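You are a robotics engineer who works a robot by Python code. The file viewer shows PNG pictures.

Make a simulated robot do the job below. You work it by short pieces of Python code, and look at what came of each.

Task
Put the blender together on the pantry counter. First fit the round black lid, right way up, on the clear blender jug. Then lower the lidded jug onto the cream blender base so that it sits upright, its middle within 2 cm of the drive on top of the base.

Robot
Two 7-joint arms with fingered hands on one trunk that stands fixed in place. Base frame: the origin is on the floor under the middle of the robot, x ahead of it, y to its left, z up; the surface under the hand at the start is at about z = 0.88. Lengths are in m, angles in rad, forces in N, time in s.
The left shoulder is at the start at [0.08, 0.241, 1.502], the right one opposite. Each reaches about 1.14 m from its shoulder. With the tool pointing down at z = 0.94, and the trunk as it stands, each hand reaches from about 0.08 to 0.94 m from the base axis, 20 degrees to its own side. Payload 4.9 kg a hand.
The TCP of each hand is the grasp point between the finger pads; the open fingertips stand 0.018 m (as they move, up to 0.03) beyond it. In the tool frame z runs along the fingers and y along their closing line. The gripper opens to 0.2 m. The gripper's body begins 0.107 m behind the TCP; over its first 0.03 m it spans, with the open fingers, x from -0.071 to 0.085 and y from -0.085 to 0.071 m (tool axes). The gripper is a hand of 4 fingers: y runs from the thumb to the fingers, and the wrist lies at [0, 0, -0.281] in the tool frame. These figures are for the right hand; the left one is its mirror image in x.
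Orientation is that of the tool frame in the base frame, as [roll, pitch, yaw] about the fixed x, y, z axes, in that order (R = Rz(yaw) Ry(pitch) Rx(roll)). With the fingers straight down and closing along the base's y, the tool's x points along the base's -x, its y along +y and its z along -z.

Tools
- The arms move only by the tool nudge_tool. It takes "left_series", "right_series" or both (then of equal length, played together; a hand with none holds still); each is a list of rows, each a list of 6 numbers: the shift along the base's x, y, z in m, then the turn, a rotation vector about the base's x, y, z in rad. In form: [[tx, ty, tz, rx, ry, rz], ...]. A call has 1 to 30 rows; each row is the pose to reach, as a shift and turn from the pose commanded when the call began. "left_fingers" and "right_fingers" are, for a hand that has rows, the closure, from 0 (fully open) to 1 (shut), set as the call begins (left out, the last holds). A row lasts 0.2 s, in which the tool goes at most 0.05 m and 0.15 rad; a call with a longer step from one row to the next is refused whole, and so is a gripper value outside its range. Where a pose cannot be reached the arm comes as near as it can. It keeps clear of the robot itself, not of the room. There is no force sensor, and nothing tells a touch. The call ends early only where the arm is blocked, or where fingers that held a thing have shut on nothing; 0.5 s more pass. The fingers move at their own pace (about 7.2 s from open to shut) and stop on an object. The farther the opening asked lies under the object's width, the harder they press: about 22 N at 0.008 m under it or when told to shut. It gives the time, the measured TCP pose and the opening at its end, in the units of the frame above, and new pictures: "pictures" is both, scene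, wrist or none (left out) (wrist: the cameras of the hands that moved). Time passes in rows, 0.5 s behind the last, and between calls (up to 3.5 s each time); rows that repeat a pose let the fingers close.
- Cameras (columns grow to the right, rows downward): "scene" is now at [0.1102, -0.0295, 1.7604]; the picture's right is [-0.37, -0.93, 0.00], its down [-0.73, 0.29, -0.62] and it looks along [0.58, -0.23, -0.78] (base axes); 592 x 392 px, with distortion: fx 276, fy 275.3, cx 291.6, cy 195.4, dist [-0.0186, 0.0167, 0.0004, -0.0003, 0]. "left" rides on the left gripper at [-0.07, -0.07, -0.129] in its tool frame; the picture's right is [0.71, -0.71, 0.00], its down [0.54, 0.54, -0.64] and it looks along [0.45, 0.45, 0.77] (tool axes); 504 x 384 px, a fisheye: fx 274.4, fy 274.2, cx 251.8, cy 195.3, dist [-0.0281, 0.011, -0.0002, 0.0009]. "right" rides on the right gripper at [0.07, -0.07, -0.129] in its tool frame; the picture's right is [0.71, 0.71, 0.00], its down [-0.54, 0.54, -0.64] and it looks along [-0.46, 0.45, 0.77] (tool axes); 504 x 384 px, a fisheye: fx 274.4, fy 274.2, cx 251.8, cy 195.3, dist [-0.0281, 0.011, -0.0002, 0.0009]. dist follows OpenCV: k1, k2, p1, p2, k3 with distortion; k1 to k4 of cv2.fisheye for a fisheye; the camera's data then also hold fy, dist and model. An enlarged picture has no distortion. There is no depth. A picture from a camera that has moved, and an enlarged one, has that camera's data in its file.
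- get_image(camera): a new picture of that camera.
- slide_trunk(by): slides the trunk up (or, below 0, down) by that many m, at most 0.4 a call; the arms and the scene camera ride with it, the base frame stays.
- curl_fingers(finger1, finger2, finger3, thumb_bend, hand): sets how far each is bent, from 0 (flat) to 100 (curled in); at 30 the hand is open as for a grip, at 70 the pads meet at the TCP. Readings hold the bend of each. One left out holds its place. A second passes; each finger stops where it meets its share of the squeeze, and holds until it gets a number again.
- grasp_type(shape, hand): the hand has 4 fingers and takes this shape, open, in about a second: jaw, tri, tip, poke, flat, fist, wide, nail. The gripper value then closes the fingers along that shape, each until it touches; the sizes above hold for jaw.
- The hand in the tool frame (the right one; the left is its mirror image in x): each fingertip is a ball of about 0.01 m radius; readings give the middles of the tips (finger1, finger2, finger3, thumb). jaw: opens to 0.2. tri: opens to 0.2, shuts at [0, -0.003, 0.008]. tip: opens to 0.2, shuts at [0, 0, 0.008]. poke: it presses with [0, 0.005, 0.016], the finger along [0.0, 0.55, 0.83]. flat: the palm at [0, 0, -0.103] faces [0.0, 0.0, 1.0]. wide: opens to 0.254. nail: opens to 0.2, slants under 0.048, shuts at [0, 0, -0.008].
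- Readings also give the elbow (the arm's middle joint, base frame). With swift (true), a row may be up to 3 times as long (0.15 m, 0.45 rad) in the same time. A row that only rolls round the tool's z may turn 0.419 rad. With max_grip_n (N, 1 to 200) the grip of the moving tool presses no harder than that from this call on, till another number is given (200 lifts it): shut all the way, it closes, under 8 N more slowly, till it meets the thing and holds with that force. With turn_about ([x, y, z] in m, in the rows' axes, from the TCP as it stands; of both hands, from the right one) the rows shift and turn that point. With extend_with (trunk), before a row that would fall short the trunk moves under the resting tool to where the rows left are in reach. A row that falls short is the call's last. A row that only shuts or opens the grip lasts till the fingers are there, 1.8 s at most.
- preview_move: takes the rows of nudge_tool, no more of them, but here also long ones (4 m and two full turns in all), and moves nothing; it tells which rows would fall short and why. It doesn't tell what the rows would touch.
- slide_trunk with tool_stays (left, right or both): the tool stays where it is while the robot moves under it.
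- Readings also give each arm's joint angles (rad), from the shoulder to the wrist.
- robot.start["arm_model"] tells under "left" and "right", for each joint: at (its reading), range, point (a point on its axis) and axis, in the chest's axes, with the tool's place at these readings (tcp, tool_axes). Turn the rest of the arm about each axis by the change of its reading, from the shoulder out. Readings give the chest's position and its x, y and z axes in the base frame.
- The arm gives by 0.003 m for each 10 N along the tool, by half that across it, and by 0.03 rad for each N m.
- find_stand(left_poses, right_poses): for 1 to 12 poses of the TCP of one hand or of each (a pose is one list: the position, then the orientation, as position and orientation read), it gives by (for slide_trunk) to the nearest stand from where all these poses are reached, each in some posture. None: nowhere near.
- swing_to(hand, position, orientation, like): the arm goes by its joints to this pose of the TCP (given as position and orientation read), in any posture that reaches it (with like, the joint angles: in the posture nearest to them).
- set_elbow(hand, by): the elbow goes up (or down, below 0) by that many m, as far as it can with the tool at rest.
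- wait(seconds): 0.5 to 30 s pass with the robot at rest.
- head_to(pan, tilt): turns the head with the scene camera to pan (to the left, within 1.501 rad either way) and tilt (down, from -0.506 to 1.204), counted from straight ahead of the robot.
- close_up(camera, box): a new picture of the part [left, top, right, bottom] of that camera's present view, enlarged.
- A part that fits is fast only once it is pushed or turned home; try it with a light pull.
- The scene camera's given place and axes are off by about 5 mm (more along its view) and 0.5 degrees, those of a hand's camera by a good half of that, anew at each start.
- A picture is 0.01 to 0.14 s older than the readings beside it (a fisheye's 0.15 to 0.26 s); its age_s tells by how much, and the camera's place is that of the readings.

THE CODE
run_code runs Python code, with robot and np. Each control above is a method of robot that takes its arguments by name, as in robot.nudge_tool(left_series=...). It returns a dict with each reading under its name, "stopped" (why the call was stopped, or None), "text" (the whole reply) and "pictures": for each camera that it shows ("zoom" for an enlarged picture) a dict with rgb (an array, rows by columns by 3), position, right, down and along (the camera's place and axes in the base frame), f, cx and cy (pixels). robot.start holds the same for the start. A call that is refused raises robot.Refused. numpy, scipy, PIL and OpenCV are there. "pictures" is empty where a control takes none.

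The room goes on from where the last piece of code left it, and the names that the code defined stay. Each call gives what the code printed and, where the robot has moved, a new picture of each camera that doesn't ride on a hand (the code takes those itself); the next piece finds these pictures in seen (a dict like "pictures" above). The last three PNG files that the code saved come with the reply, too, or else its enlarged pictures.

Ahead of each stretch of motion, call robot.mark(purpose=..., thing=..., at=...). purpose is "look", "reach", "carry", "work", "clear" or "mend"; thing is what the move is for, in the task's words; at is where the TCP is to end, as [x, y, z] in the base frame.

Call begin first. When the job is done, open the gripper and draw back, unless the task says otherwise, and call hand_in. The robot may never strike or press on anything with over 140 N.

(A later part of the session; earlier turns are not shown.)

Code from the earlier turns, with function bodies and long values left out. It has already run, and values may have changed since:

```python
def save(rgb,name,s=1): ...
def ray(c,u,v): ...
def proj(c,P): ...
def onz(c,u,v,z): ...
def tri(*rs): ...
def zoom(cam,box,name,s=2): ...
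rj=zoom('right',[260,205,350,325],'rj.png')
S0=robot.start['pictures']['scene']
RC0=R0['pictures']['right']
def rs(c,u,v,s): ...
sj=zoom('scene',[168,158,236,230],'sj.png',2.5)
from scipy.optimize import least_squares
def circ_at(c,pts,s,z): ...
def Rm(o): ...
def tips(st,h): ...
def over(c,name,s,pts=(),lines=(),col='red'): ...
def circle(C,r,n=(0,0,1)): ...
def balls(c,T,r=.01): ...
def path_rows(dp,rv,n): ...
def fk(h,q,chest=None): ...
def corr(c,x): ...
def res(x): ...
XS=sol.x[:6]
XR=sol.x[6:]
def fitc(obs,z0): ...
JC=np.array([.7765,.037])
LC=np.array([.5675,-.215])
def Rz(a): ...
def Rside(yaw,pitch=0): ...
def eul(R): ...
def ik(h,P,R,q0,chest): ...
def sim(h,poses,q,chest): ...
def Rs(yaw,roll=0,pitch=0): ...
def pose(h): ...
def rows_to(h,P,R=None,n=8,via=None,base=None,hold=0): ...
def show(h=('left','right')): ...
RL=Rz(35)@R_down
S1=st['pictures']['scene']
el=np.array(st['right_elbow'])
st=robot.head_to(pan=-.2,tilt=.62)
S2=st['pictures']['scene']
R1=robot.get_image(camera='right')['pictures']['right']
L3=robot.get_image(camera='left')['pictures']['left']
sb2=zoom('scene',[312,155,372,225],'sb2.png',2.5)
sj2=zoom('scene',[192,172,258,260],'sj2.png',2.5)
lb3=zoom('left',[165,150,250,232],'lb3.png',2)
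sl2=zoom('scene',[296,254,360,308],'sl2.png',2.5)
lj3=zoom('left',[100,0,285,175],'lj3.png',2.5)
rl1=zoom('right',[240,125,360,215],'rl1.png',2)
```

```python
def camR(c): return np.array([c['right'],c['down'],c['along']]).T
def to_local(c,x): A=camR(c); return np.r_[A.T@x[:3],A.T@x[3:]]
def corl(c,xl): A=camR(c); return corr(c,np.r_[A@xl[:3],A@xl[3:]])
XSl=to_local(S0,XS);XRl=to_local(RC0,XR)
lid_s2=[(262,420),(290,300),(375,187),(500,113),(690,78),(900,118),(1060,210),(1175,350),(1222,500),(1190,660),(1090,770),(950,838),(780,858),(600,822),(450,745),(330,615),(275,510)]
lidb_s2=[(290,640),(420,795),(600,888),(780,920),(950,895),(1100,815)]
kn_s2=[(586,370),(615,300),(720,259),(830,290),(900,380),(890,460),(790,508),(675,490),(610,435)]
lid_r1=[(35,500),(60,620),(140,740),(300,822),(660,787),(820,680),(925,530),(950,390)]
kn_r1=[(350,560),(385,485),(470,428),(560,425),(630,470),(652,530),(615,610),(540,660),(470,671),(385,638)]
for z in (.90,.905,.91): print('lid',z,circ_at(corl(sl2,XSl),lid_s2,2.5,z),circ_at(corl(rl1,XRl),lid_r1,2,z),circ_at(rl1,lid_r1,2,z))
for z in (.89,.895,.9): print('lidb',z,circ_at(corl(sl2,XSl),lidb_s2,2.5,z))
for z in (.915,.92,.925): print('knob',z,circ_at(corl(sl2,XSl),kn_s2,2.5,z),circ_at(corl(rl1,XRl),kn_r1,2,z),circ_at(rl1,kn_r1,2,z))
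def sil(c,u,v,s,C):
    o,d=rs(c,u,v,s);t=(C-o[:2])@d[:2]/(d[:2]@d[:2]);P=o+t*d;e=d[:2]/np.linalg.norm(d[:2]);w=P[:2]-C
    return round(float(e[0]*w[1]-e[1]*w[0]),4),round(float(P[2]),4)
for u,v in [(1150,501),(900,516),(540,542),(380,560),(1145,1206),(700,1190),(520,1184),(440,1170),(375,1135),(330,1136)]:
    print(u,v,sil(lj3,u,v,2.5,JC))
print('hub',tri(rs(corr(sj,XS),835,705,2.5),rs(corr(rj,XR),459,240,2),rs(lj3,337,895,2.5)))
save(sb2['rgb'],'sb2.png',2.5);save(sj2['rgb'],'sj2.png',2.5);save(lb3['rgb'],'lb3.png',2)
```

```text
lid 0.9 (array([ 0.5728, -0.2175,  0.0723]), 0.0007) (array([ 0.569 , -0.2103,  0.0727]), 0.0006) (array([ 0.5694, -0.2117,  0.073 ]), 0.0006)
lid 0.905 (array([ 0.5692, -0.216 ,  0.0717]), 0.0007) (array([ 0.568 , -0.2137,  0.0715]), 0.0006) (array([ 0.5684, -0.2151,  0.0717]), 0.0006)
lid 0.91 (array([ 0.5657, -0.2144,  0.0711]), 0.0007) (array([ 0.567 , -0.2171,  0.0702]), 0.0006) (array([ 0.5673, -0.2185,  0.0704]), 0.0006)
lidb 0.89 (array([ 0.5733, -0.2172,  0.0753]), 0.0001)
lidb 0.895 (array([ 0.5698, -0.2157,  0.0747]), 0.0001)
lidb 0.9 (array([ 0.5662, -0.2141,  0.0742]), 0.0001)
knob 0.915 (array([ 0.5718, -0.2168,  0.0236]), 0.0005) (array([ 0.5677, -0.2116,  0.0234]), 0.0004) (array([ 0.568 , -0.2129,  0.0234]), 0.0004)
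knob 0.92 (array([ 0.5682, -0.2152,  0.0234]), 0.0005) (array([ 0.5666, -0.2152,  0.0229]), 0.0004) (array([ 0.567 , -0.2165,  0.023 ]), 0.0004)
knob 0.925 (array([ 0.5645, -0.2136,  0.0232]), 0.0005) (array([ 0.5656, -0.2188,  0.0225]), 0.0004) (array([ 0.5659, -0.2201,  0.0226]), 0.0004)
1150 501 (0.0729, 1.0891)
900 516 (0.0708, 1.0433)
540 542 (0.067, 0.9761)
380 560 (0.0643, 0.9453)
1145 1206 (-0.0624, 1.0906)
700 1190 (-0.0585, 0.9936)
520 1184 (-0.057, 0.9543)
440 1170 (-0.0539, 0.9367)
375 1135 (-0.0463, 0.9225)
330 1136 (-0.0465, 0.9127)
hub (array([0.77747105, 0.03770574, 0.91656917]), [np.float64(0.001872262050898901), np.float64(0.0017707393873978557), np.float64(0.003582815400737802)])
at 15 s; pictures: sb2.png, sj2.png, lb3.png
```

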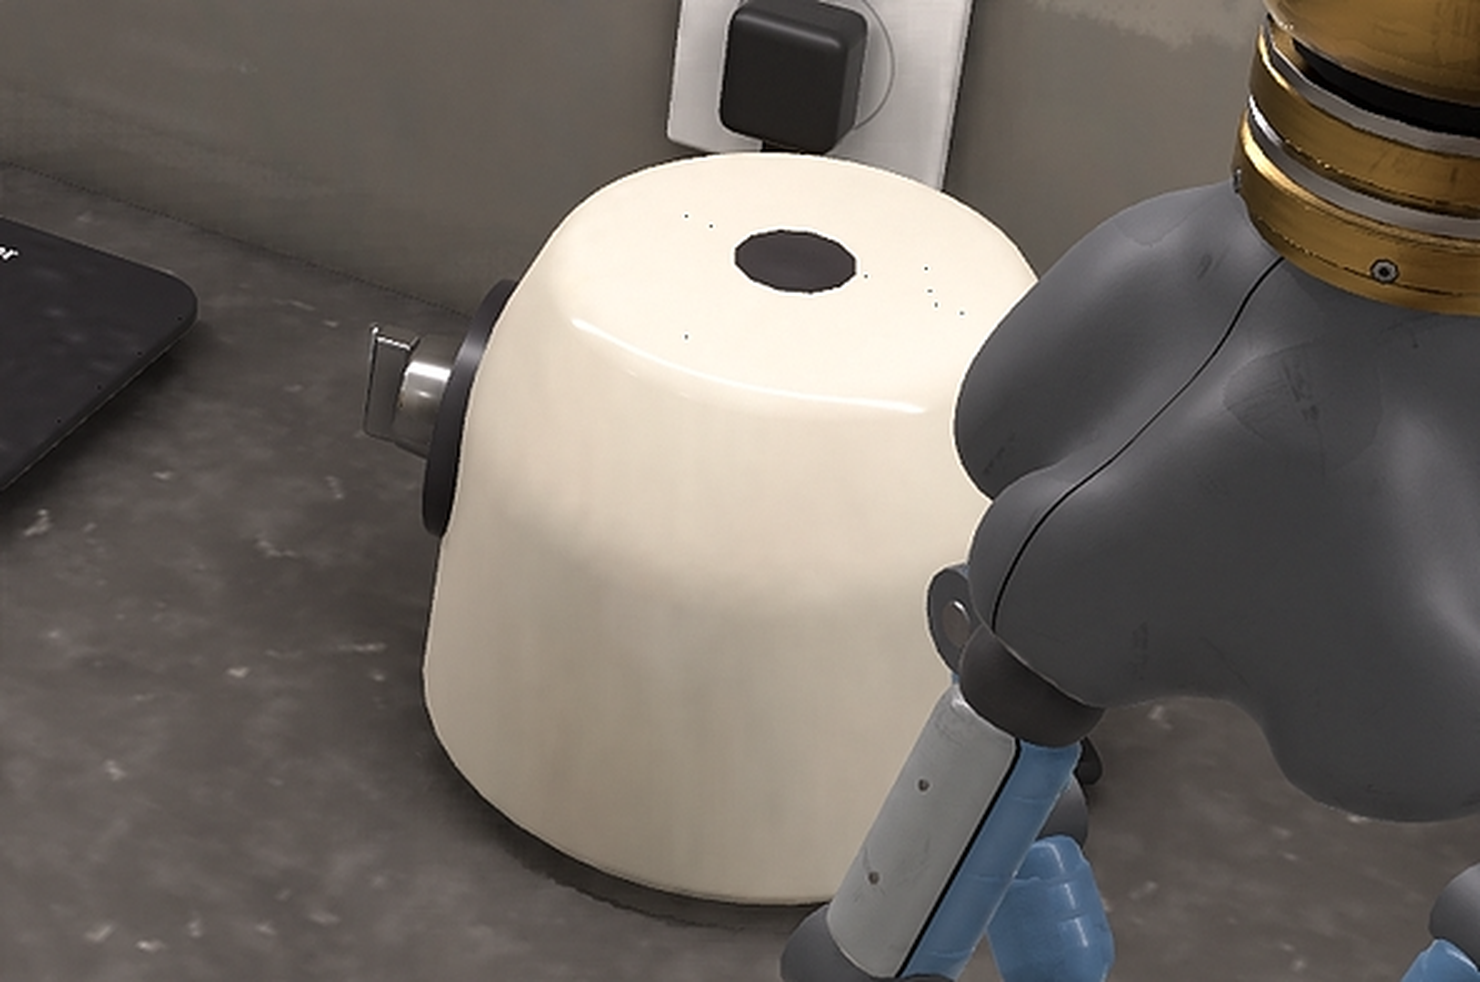

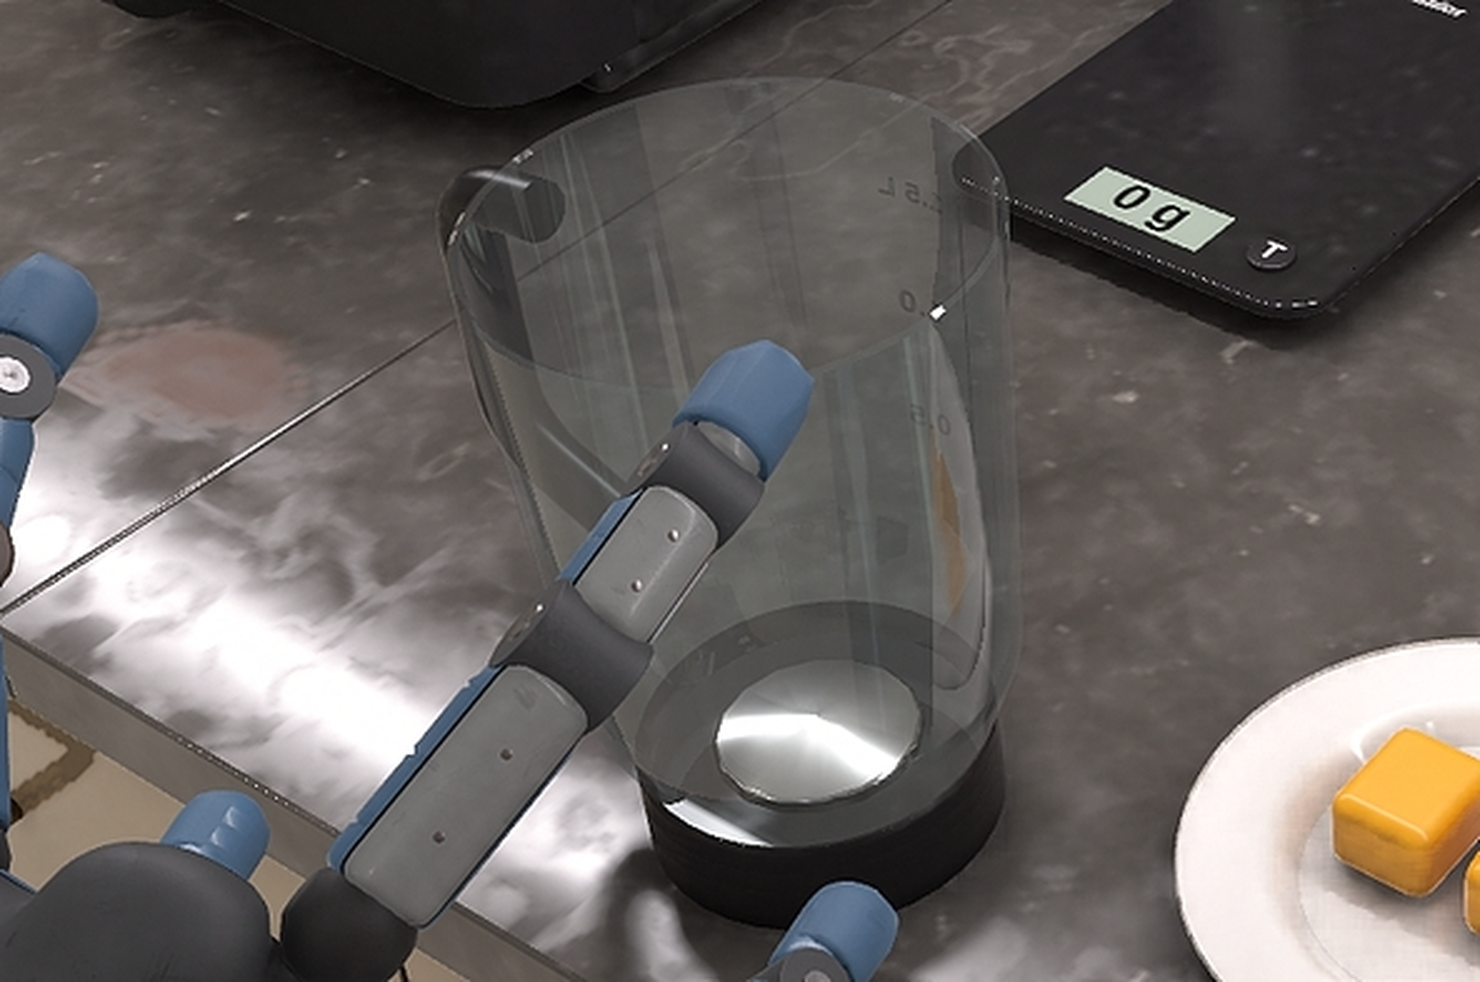

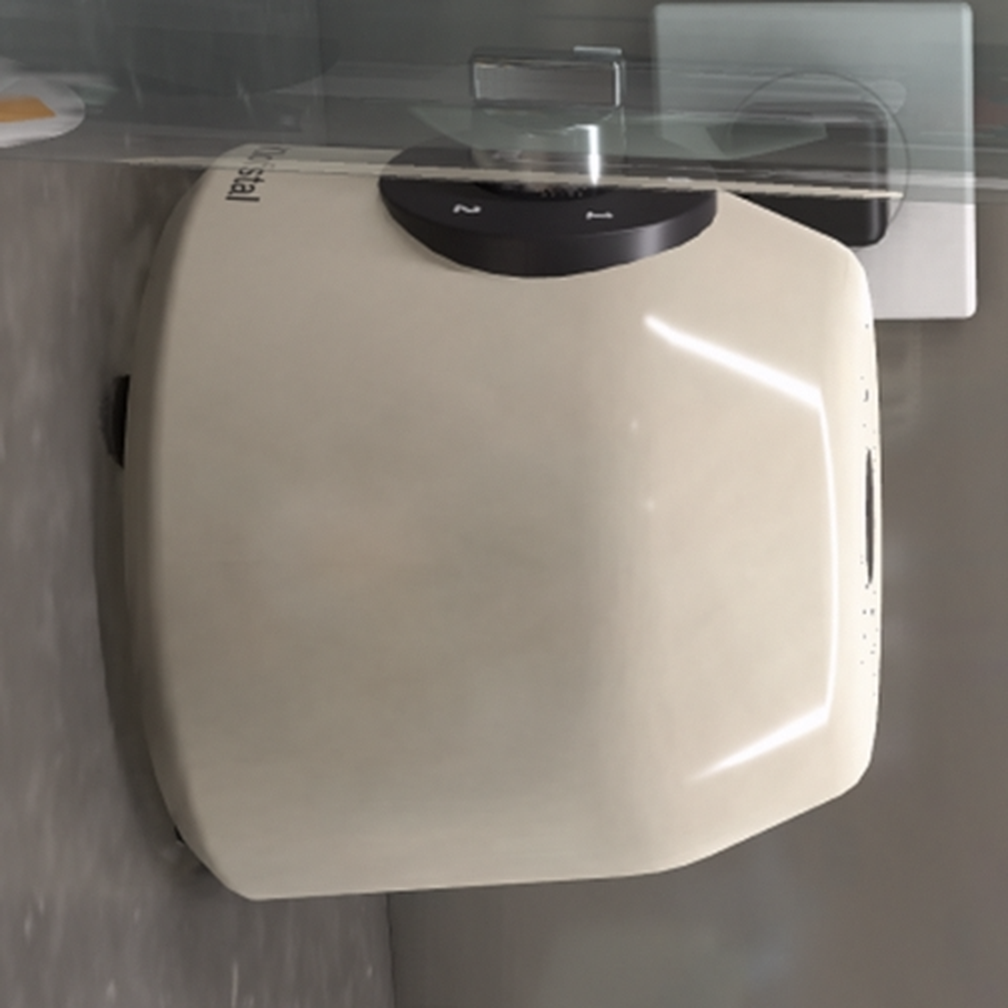

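```python
ch=np.array(st['chest position'])-[0,0,.07]
sim('right',[(st['right_position'],pose('right')[1]),([*LC,1.04],RL),([*LC,.926],RL),([.6,-.18,1.13],RL),([*JC,1.15],RL)],np.array(st['right_joint angles']),ch)
sim('left',[([.76,.04,.99],Rs(-12,-90)),([.77,0,1.17],Rs(-12,-90)),([.88,-.36,1.17],Rs(-40,-90))],np.array(st['left_joint angles']),ch)
robot.mark(purpose='reach',thing='clear blender jug',at=[.644,.101,1.003])
st=robot.slide_trunk(by=-.07,tool_stays='right');show()
```

```text
right [ 0.566  -0.3272  1.0582] [ 1.22  2.06 -1.51  2.04 -1.11  1.41  2.19] 0.0 elbow [ 0.254 -0.595  1.388] cab 0.118
right [ 0.5675 -0.215   1.04  ] [ 0.99  2.01 -1.52  2.07 -1.15  1.41  2.02] 0.0 elbow [ 0.334 -0.554  1.371] cab 0.102
right [ 0.5675 -0.215   0.926 ] [ 0.94  1.9  -1.71  2.13 -1.36  1.28  2.09] 0.0 elbow [ 0.362 -0.559  1.316] cab 0.103
right [ 0.6  -0.18  1.13] [ 0.89  2.09 -1.43  1.88 -1.04  1.54  1.98] 0.0 elbow [ 0.353 -0.513  1.404] cab 0.1
right [0.7765 0.037  1.15  ] [ 0.13  2.   -1.69  1.01 -1.15  1.7   1.84] 0.002 elbow [ 0.489 -0.253  1.359] cab 0.106
left [0.76 0.04 0.99] [ 0.77  1.23 -1.85  2.18 -0.45 -1.26 -0.76] 0.0 elbow [0.405 0.504 1.016] cab 0.885
left [0.77 0.   1.17] [ 0.63  1.45 -1.52  2.22 -0.04 -1.38 -0.91] 0.0 elbow [0.462 0.469 1.124] cab 0.781
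left [ 0.88 -0.36  1.17] [ 0.02  1.5  -1.49  1.35 -0.   -0.63 -0.89] 0.001 elbow [0.525 0.21  1.149] cab 0.565
t 16.6 stopped None
left [0.6452, 0.1002, 1.0014] [-1.565, -0.781, -1.961] w 0.2 bend [30.0, 30.0, 30.0, 30.0] 
  q [1.121, 1.318, -2.046, 2.501, -0.572, -1.073, -0.712] elbow [0.2997, 0.6094, 1.0503] 
  tips [[-0.1101, -0.0001, 0.0079], [-0.0002, 0.1101, 0.0078], [0.11, -0.0003, 0.0079], [-0.0007, -0.1096, 0.0084]]
right [0.5665, -0.3271, 1.0588] [3.141, -0.003, -2.962] w 0.076 bend [55.0, 55.0, 55.0, 55.0] 
  q [1.225, 2.058, -1.503, 2.056, -1.107, 1.405, 2.199] elbow [0.2498, -0.5962, 1.3923] 
  tips [[0.0468, 0.0002, 0.008], [-0.0005, 0.0477, 0.0088], [-0.047, 0.0, 0.0074], [0.0003, -0.0476, 0.0085]]
['trunk travel left (down, up): [-0.197, 0.643]', 'chest position: [0.0041, -0.0007, 1.1795]', 'head pan, tilt: [-0.201, 0.618]']
at 17 s; pictures: scene
```

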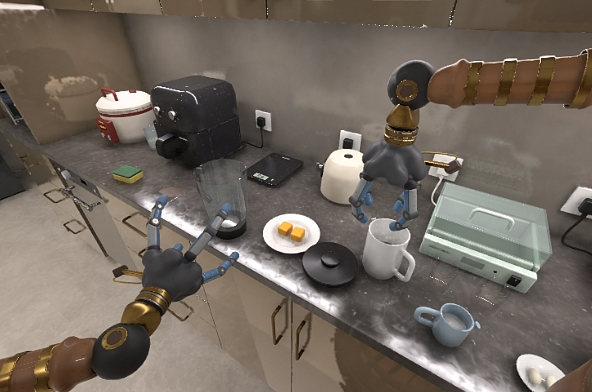

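```python
robot.mark(purpose='reach',thing='round black lid',at=[*map(float,LC),.927])
rows=rows_to('right',[*LC,.938],RL,n=13,via=[[*LC,1.06],[*LC,1.06]])
print(np.round(rows,3)[:,[0,1,2,5]].tolist())
# finish the turn early, while still above the milk jug
rv=np.array(rows[-1][3:])
for i,r in enumerate(rows):
    a=min(1,(i+1)/8);a=.35*a+.65*a*a*(3-2*a);r[3:]=list(map(float,rv*a))
st=robot.nudge_tool(right_series=rows,pictures='wrist');show('right')
R2=st['pictures']['right'];over(corl(R2,XRl),'r2.png',2.5,lines=[circle([*LC,.921],.023),circle([*LC,.907],.0715)])
sl3=zoom('scene',[290,215,380,292],'sl3.png',2.5)
```

```text
[[0.0, 0.008, 0.0, 0.016], [0.0, 0.02, 0.0, 0.041], [0.0, 0.036, 0.0, 0.073], [0.0, 0.054, -0.0, 0.11], [0.001, 0.073, -0.002, 0.151], [0.001, 0.093, -0.01, 0.194], [0.001, 0.106, -0.027, 0.238], [0.001, 0.11, -0.047, 0.281], [0.001, 0.111, -0.067, 0.322], [0.001, 0.112, -0.085, 0.359], [0.001, 0.112, -0.101, 0.39], [0.001, 0.112, -0.113, 0.415], [0.001, 0.112, -0.121, 0.431]]
t 20.3 stopped None
right [0.5656, -0.215, 0.9383] [3.142, 0.004, -2.531] w 0.076 bend [55.0, 55.0, 55.0, 55.0] 
  q [0.963, 1.751, -1.58, 2.149, -1.429, 1.464, 2.138] elbow [0.3645, -0.5788, 1.2578] 
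  tips [[0.0468, 0.0002, 0.008], [-0.0005, 0.0477, 0.0088], [-0.047, 0.0, 0.0074], [0.0003, -0.0476, 0.0085]]
["right joints allow a turn about the tool's z of: [0.873, -5.061]", 'trunk travel left (down, up): [-0.197, 0.643]', 'chest position: [0.0039, 0.0, 1.1784]', 'head pan, tilt: [-0.201, 0.618]']
at 20 s; pictures: scene, r2.png, sl3.png
```

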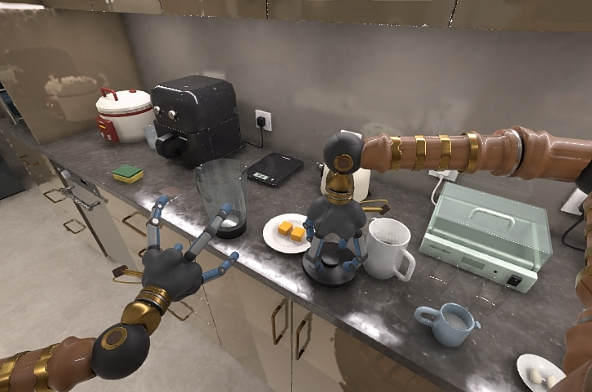

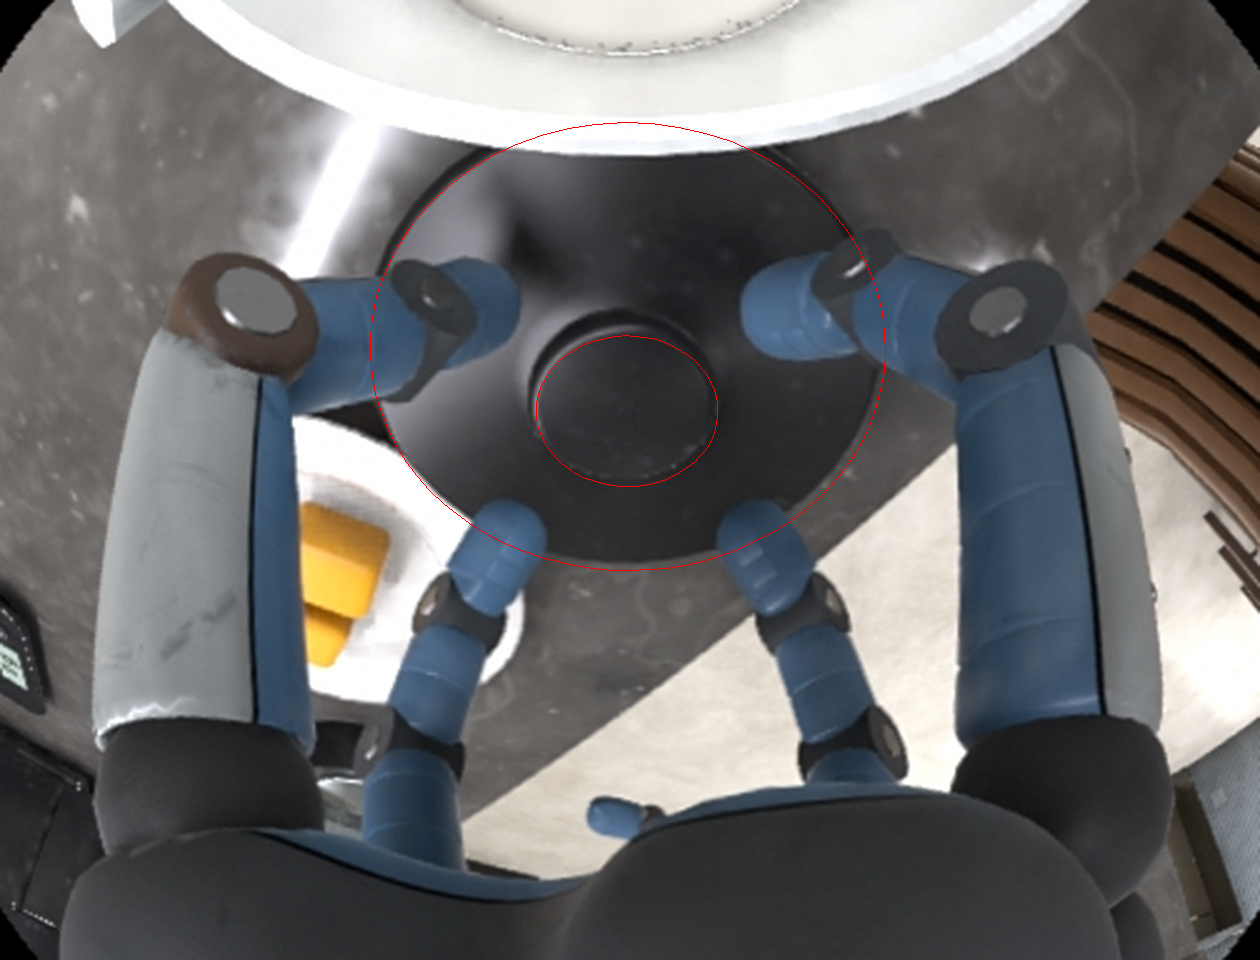

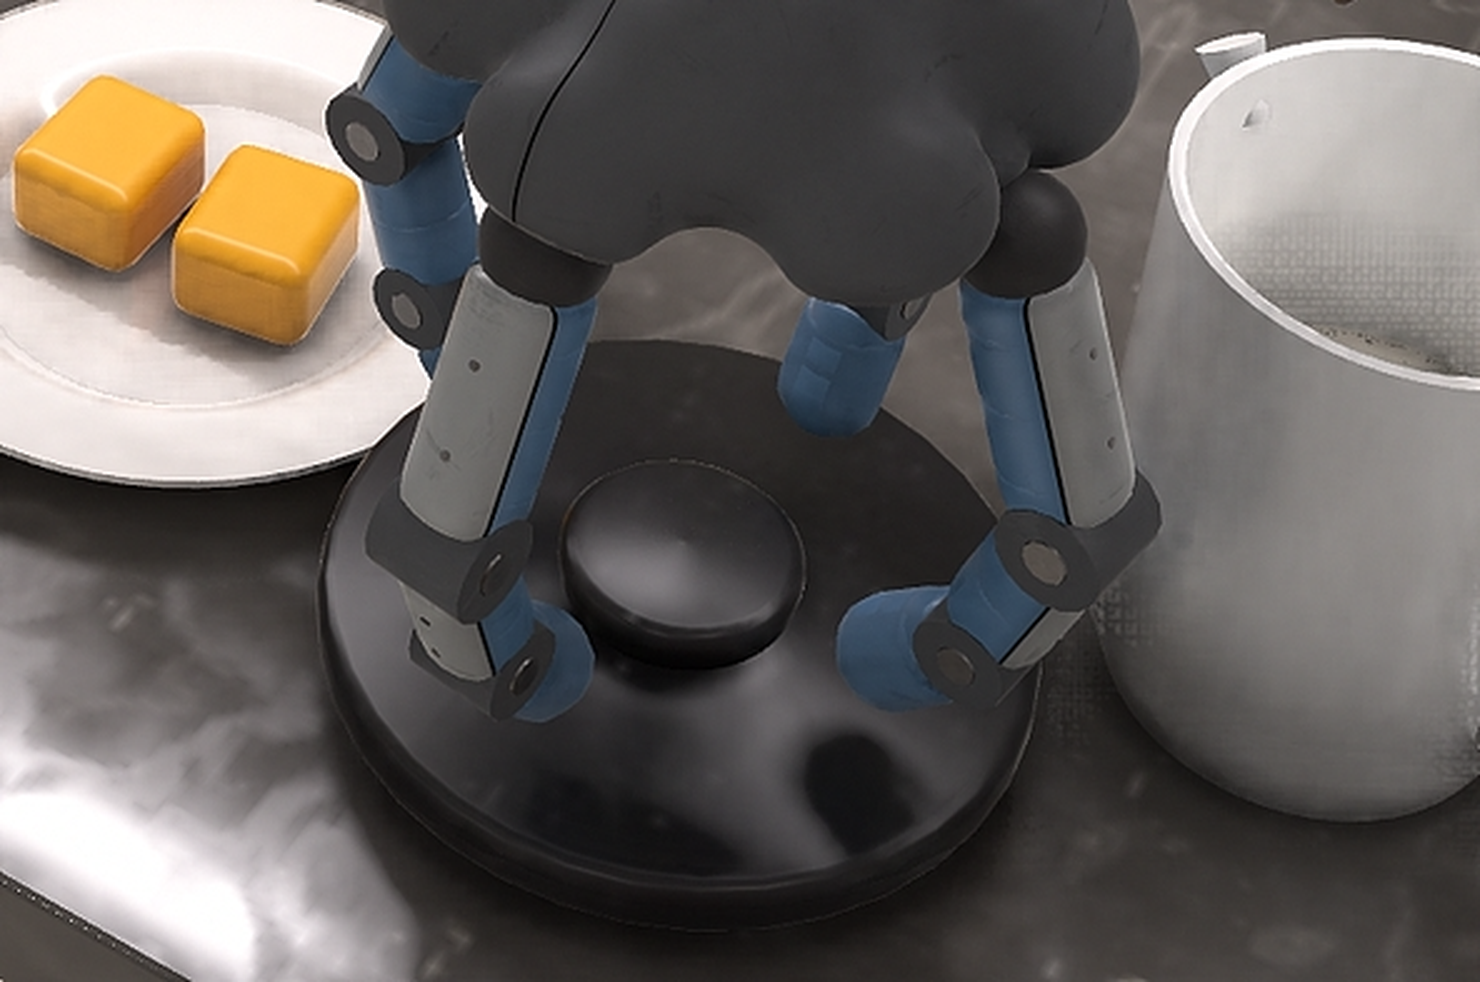

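```python
d=np.array([.0015,-.001,-.0115])
rows=[[*map(float,d*a),0,0,0] for a in (.6,1,1,1,1,1,1,1)]
st=robot.nudge_tool(right_series=rows[:2])
st=robot.nudge_tool(right_series=[[0]*6],right_fingers=1.0,pictures='wrist');show('right')
R3=st['pictures']['right'];save(R3['rgb'],'r3.png',2.5)
sl4=zoom('scene',[290,215,380,292],'sl4.png',2.5)
```

```text
t 23.4 stopped None
right [0.5687, -0.2159, 0.9256] [3.142, 0.004, -2.531] w 0.0477 bend [62.0, 62.0, 62.0, 60.0] 
  q [0.96, 1.738, -1.6, 2.145, -1.45, 1.454, 2.136] elbow [0.3658, -0.5776, 1.2523] 
  tips [[0.0319, 0.0006, 0.0067], [-0.0005, 0.0311, 0.0075], [-0.032, -0.0004, 0.0075], [0.0007, -0.0317, 0.0071]]
["right joints allow a turn about the tool's z of: [0.873, -5.061]", 'trunk travel left (down, up): [-0.197, 0.643]', 'chest position: [0.004, 0.0, 1.1784]', 'head pan, tilt: [-0.201, 0.618]']
at 23 s; pictures: scene, r3.png, sl4.png
```

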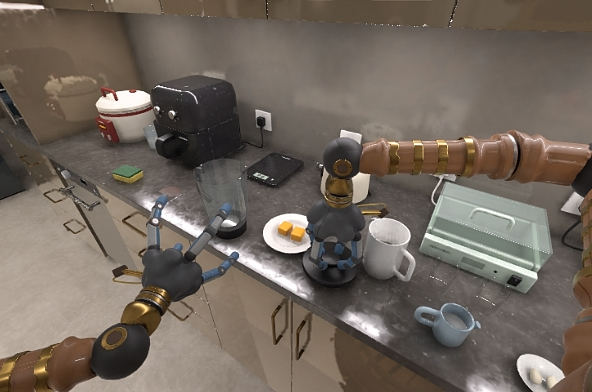

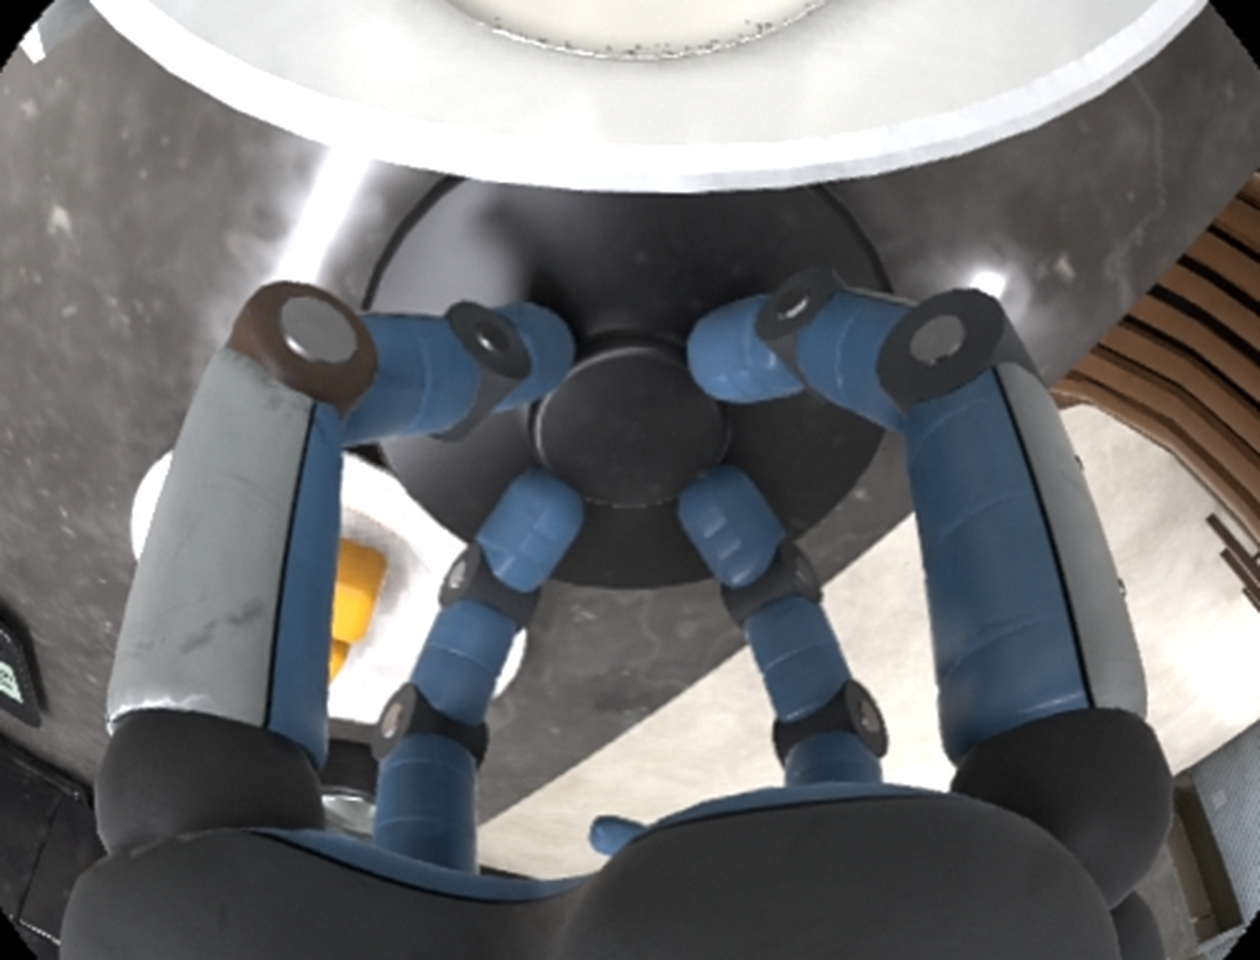

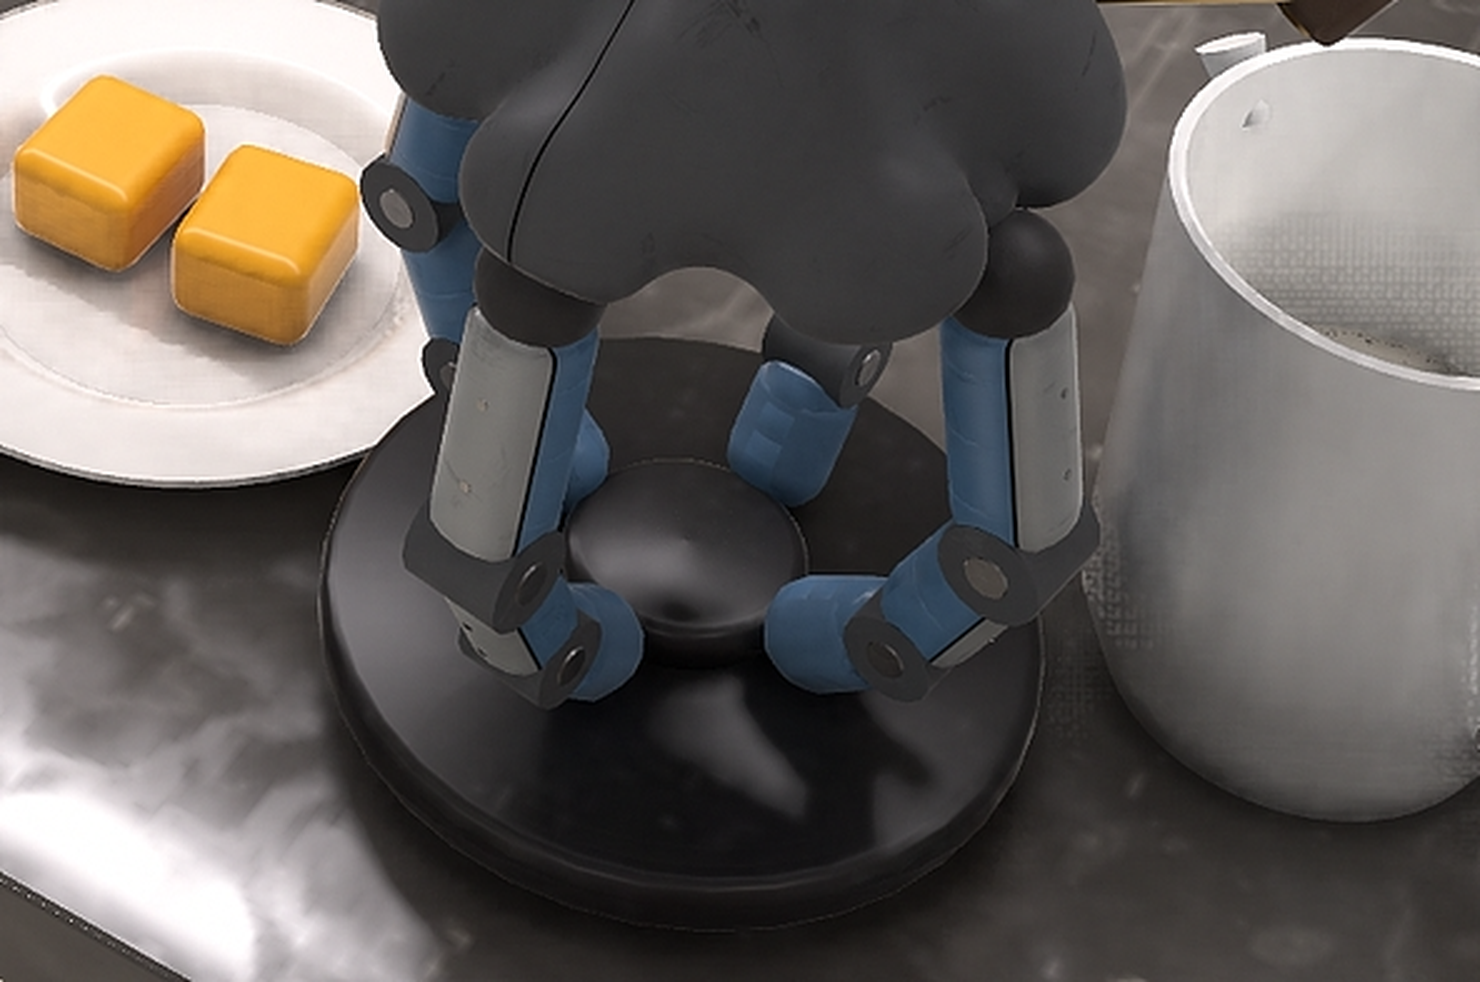

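```python
L4=robot.get_image(camera='left')['pictures']['left']
lj4=zoom('left',[140,10,380,200],'lj4.png',2.5)
sj4=zoom('scene',[186,152,256,245],'sj4.png',2.5)
rows=rows_to('right',[*JC,1.155],RL,n=24,via=[[.569,-.213,1.08],[.58,-.20,1.21],[.765,-.02,1.20]])
P=np.array(rows)[:,:3]+pose('right')[0]
print(np.c_[P,np.linalg.norm(P[:,:2]-JC,axis=1),np.linalg.norm(P[:,:2]-[.623,.026],axis=1)].round(3))
assert P[np.linalg.norm(P[:,:2]-JC,axis=1)<.16,2].min()>1.15
print(robot.preview_move(right_series=rows)['text'])
robot.mark(purpose='carry',thing='round black lid',at=[*map(float,JC),1.118])
st=robot.nudge_tool(right_series=rows,pictures='wrist');show()
R4=st['pictures']['right'];save(R4['rgb'],'r4.png',2.5)
lj5=zoom('left',[270,10,450,200],'lj5.png',2.5)
sj5=zoom('scene',[180,130,262,205],'sj5.png',2.5)
```

```text
[[ 0.569 -0.216  0.935  0.327  0.248]
 [ 0.569 -0.215  0.947  0.327  0.247]
 [ 0.569 -0.215  0.962  0.326  0.247]
 [ 0.57  -0.214  0.979  0.325  0.246]
 [ 0.571 -0.212  0.999  0.323  0.244]
 [ 0.573 -0.21   1.02   0.32   0.241]
 [ 0.576 -0.206  1.043  0.315  0.237]
 [ 0.582 -0.201  1.067  0.307  0.23 ]
 [ 0.59  -0.192  1.09   0.296  0.221]
 [ 0.6   -0.181  1.112  0.281  0.209]
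 [ 0.613 -0.168  1.132  0.262  0.194]
 [ 0.629 -0.151  1.148  0.24   0.177]
 [ 0.645 -0.133  1.161  0.215  0.161]
 [ 0.663 -0.114  1.17   0.189  0.146]
 [ 0.68  -0.095  1.176  0.163  0.134]
 [ 0.697 -0.076  1.18   0.138  0.126]
 [ 0.714 -0.057  1.181  0.113  0.123]
 [ 0.729 -0.039  1.181  0.09   0.124]
 [ 0.742 -0.022  1.178  0.068  0.128]
 [ 0.753 -0.006  1.175  0.049  0.134]
 [ 0.763  0.008  1.171  0.032  0.141]
 [ 0.77   0.02   1.165  0.018  0.147]
 [ 0.774  0.03   1.16   0.007  0.151]
 [ 0.776  0.037  1.155  0.     0.154]]
every row is in reach
right fingertips at the last pose, as now bent (base frame): [[0.75, 0.019, 1.149], [0.758, 0.062, 1.148], [0.802, 0.055, 1.149], [0.794, 0.011, 1.149]]
t 29.4 stopped None
left [0.6441, 0.1013, 1.0011] [-1.566, -0.783, -1.962] w 0.2 bend [30.0, 30.0, 30.0, 30.0] 
  q [1.121, 1.319, -2.044, 2.505, -0.569, -1.077, -0.716] elbow [0.2993, 0.6108, 1.05] 
  tips [[-0.1101, -0.0001, 0.0079], [-0.0002, 0.1101, 0.0078], [0.11, -0.0003, 0.0079], [-0.0007, -0.1096, 0.0084]]
right [0.7758, 0.0385, 1.1552] [-3.141, -0.006, -2.532] w 0.0473 bend [62.0, 62.0, 61.0, 60.0] 
  q [0.143, 1.955, -1.566, 1.03, -1.241, 1.77, 1.881] elbow [0.4947, -0.2592, 1.3442] 
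  tips [[0.0304, 0.0003, 0.0075], [-0.0005, 0.0311, 0.0075], [-0.032, -0.0004, 0.0075], [0.0007, -0.0317, 0.0071]]
["right joints allow a turn about the tool's z of: [1.222, -4.887]", 'trunk travel left (down, up): [-0.197, 0.643]', 'chest position: [0.0057, 0.0012, 1.1783]', 'head pan, tilt: [-0.201, 0.618]']
at 29 s; pictures: scene, r4.png, lj5.png, sj5.png
```

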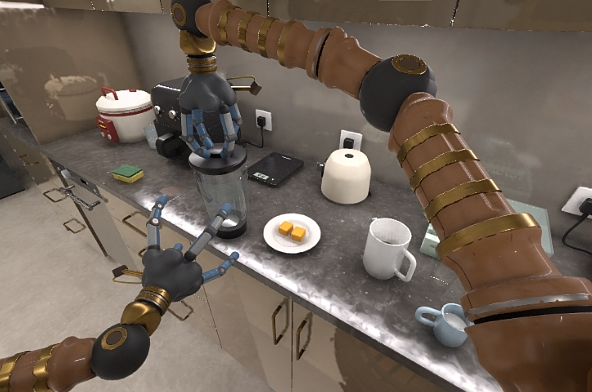

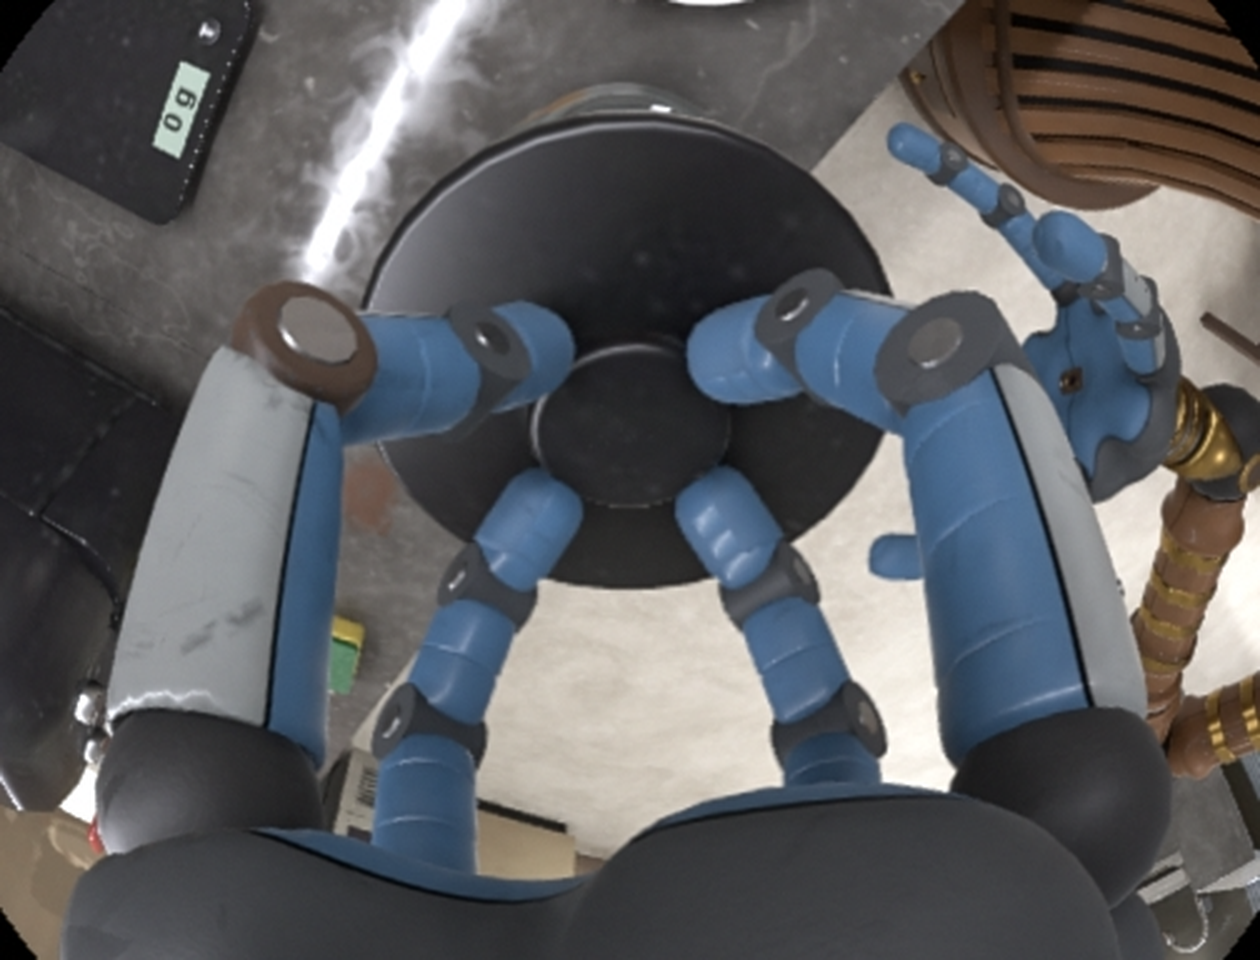

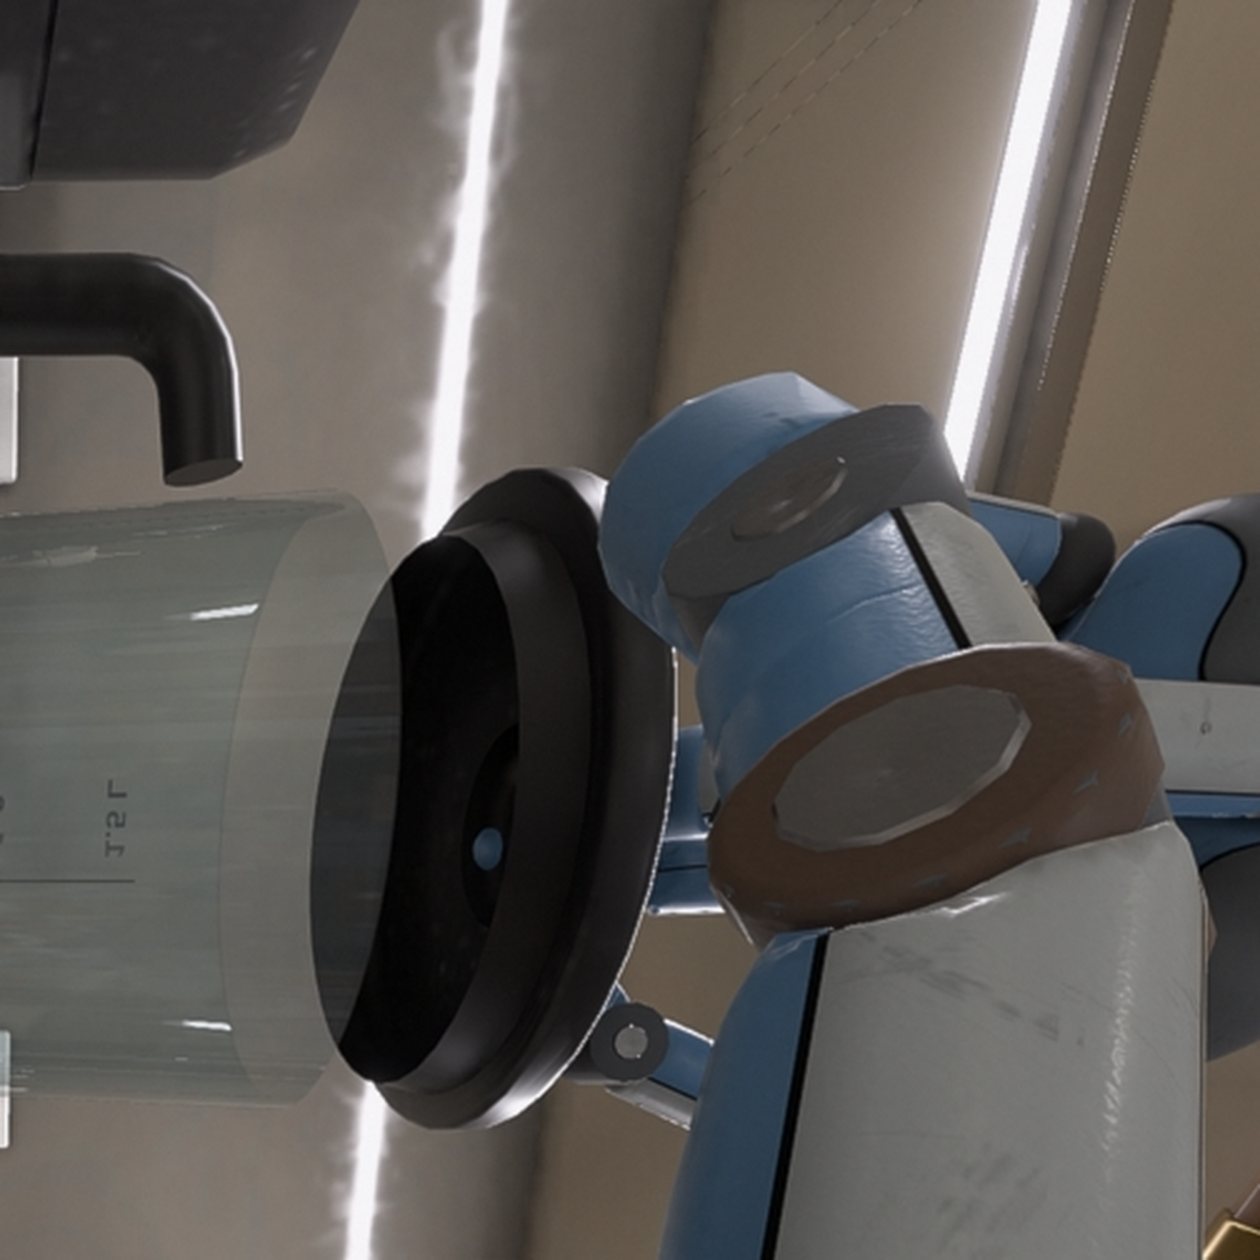

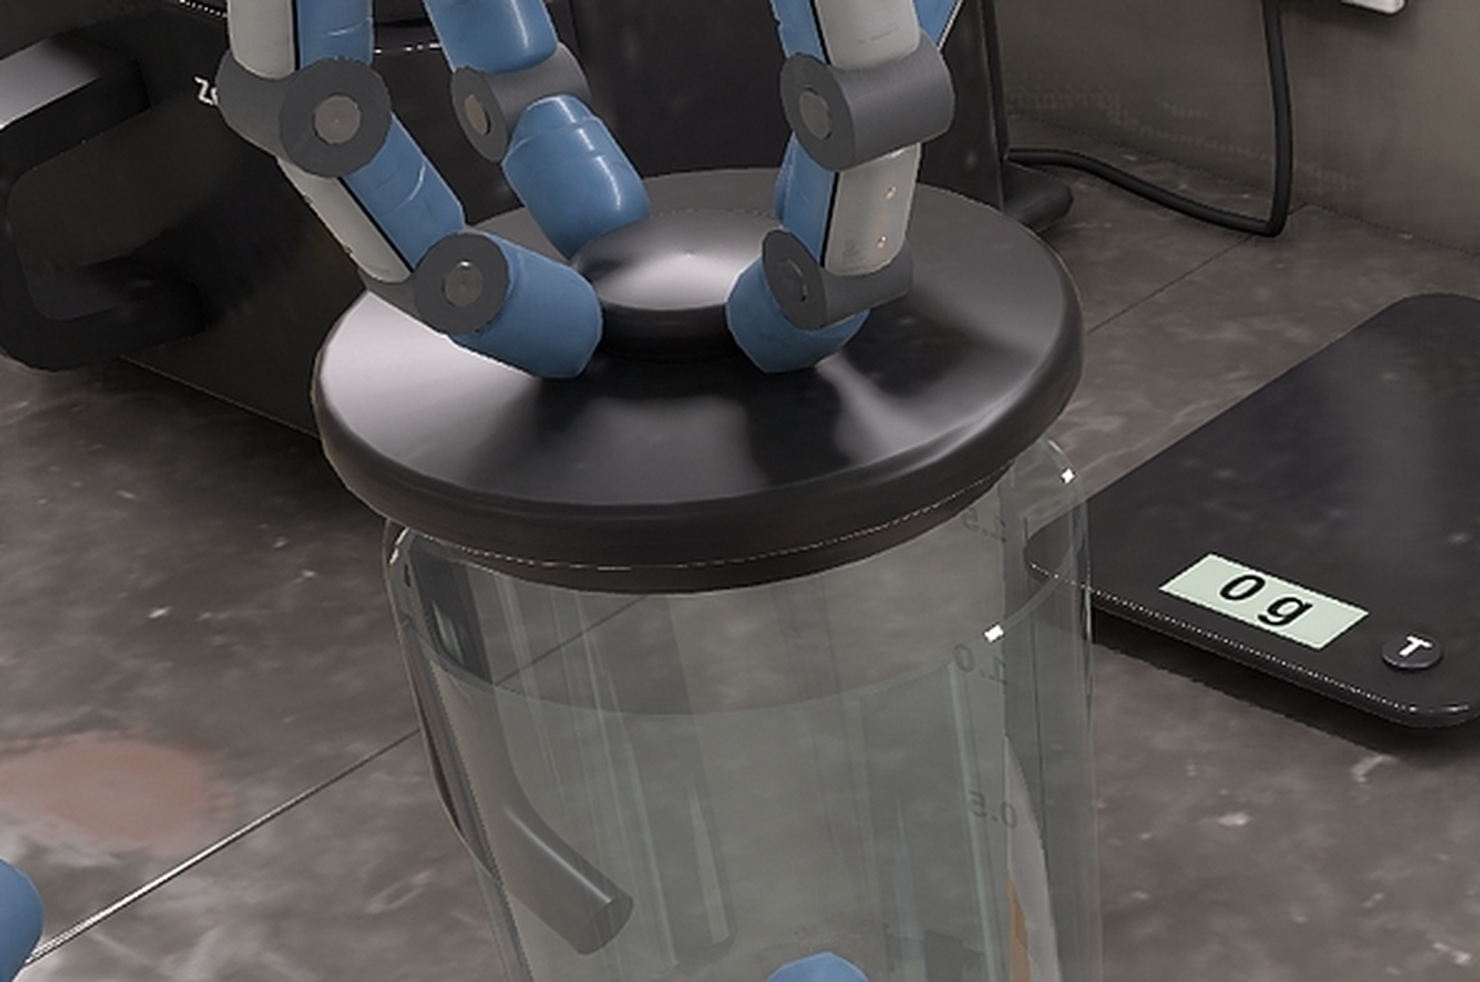

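```python
rim_l=[(335,490),(370,520),(392,580),(401,680),(397,800),(380,930),(350,1030),(320,1085),(285,1107),(245,1075),(225,1010),(218,900),(224,770),(243,650),(272,565),(305,512)]
plug_l=[(448,534),(485,560),(508,620),(519,720),(513,830),(492,930),(460,1015),(420,1068),(378,1082),(340,1050),(318,985),(310,890),(318,780),(345,670),(392,575),(420,545)]
disc_l=[(550,467),(500,480),(460,510),(400,1108),(440,1128),(480,1128)]
def fit3(c,pts,s,r,C0):
    rr=[rs(c,u,v,s) for u,v in pts]
    def f(q):
        n=np.array([q[3],q[4],1]);n/=np.linalg.norm(n)
        return [np.linalg.norm(o+d*((q[:3]-o)@n)/(d@n)-q[:3])-r for o,d in rr]
    a=least_squares(f,[*C0,0,0]);return a.x.round(4),round(float(np.std(a.fun)),4)
print('left rim',circ_at(lj5,rim_l,2.5,1.089),fit3(lj5,rim_l,2.5,.068,[*JC,1.089]))
for z in (1.108,1.111,1.114): print('left plug',z,circ_at(lj5,plug_l,2.5,z))
print(fit3(lj5,plug_l,2.5,.06,[*JC,1.11]))
def lat(c,pts,s):
    v=[sil(c,u,w,s,JC)[0] for u,w in pts];return round((max(v)+min(v))/2,4),round((max(v)-min(v))/2,4)
print('left lateral rim/plug/disc',lat(lj5,rim_l,2.5),lat(lj5,plug_l,2.5),lat(lj5,disc_l,2.5))
c=corl(sj5,XSl)
rim_s5=[(403,535),(390,575),(405,625),(450,665),(520,695),(640,714),(760,708),(880,682),(994,634),(1055,580),(1082,525),(1068,476)]
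lid_s5=[(316,375),(345,315),(490,215),(680,172),(800,168),(950,190),(1030,235),(1064,290),(1040,365),(960,430),(830,480),(680,503),(520,500),(400,470),(335,425)]
print('scene rim',circ_at(c,rim_s5,2.5,1.089))
for z in (1.134,1.137,1.14): print('scene lid',z,circ_at(c,lid_s5,2.5,z))
print(fit3(c,lid_s5,2.5,.0715,[*JC,1.137]))
print('knob',onz(c,688/2.5,257/2.5,1.152),sil(c,688,257,2.5,JC))
print('scene lateral rim/disc',lat(c,rim_s5,2.5),lat(c,[(311,395),(322,450),(1083,340),(1082,365)],2.5))
rj5=zoom('right',[190,15,310,75],'rj5.png',2.5)
over(corl(rj5,XRl),'rj5.png',2.5,lines=[circle([*JC,1.089],.068),circle([*JC,.945],.06)])
save(lj4['rgb'],'lj4.png',2.5)
```

```text
left rim (array([0.7802, 0.0414, 0.069 ]), 0.0016) (array([0.7777, 0.0429, 1.0882, 0.0141, 0.0103]), 0.0007)
left plug 1.108 (array([0.7661, 0.0528, 0.0576]), 0.0009)
left plug 1.111 (array([0.7718, 0.0474, 0.0593]), 0.001)
left plug 1.114 (array([0.7776, 0.0421, 0.0609]), 0.001)
(array([0.7747, 0.0443, 1.1126, 0.0132, 0.0113]), 0.0003)
left lateral rim/plug/disc (0.0054, 0.0684) (0.0045, 0.0614) (0.0047, 0.0731)
scene rim (array([0.7747, 0.0373, 0.0682]), 0.0006)
scene lid 1.134 (array([0.7782, 0.0391, 0.0712]), 0.0005)
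scene lid 1.137 (array([0.7723, 0.0386, 0.0706]), 0.0005)
scene lid 1.14 (array([0.7663, 0.0381, 0.07  ]), 0.0005)
(array([0.7783, 0.0392, 1.134 , 0.0035, 0.0022]), 0.0005)
knob [0.77020501 0.0383022  1.152     ] (0.0019, 1.1492)
scene lateral rim/disc (0.0005, 0.0682) (0.0019, 0.0736)
at 29 s; pictures: rj5.png, lj4.png
```

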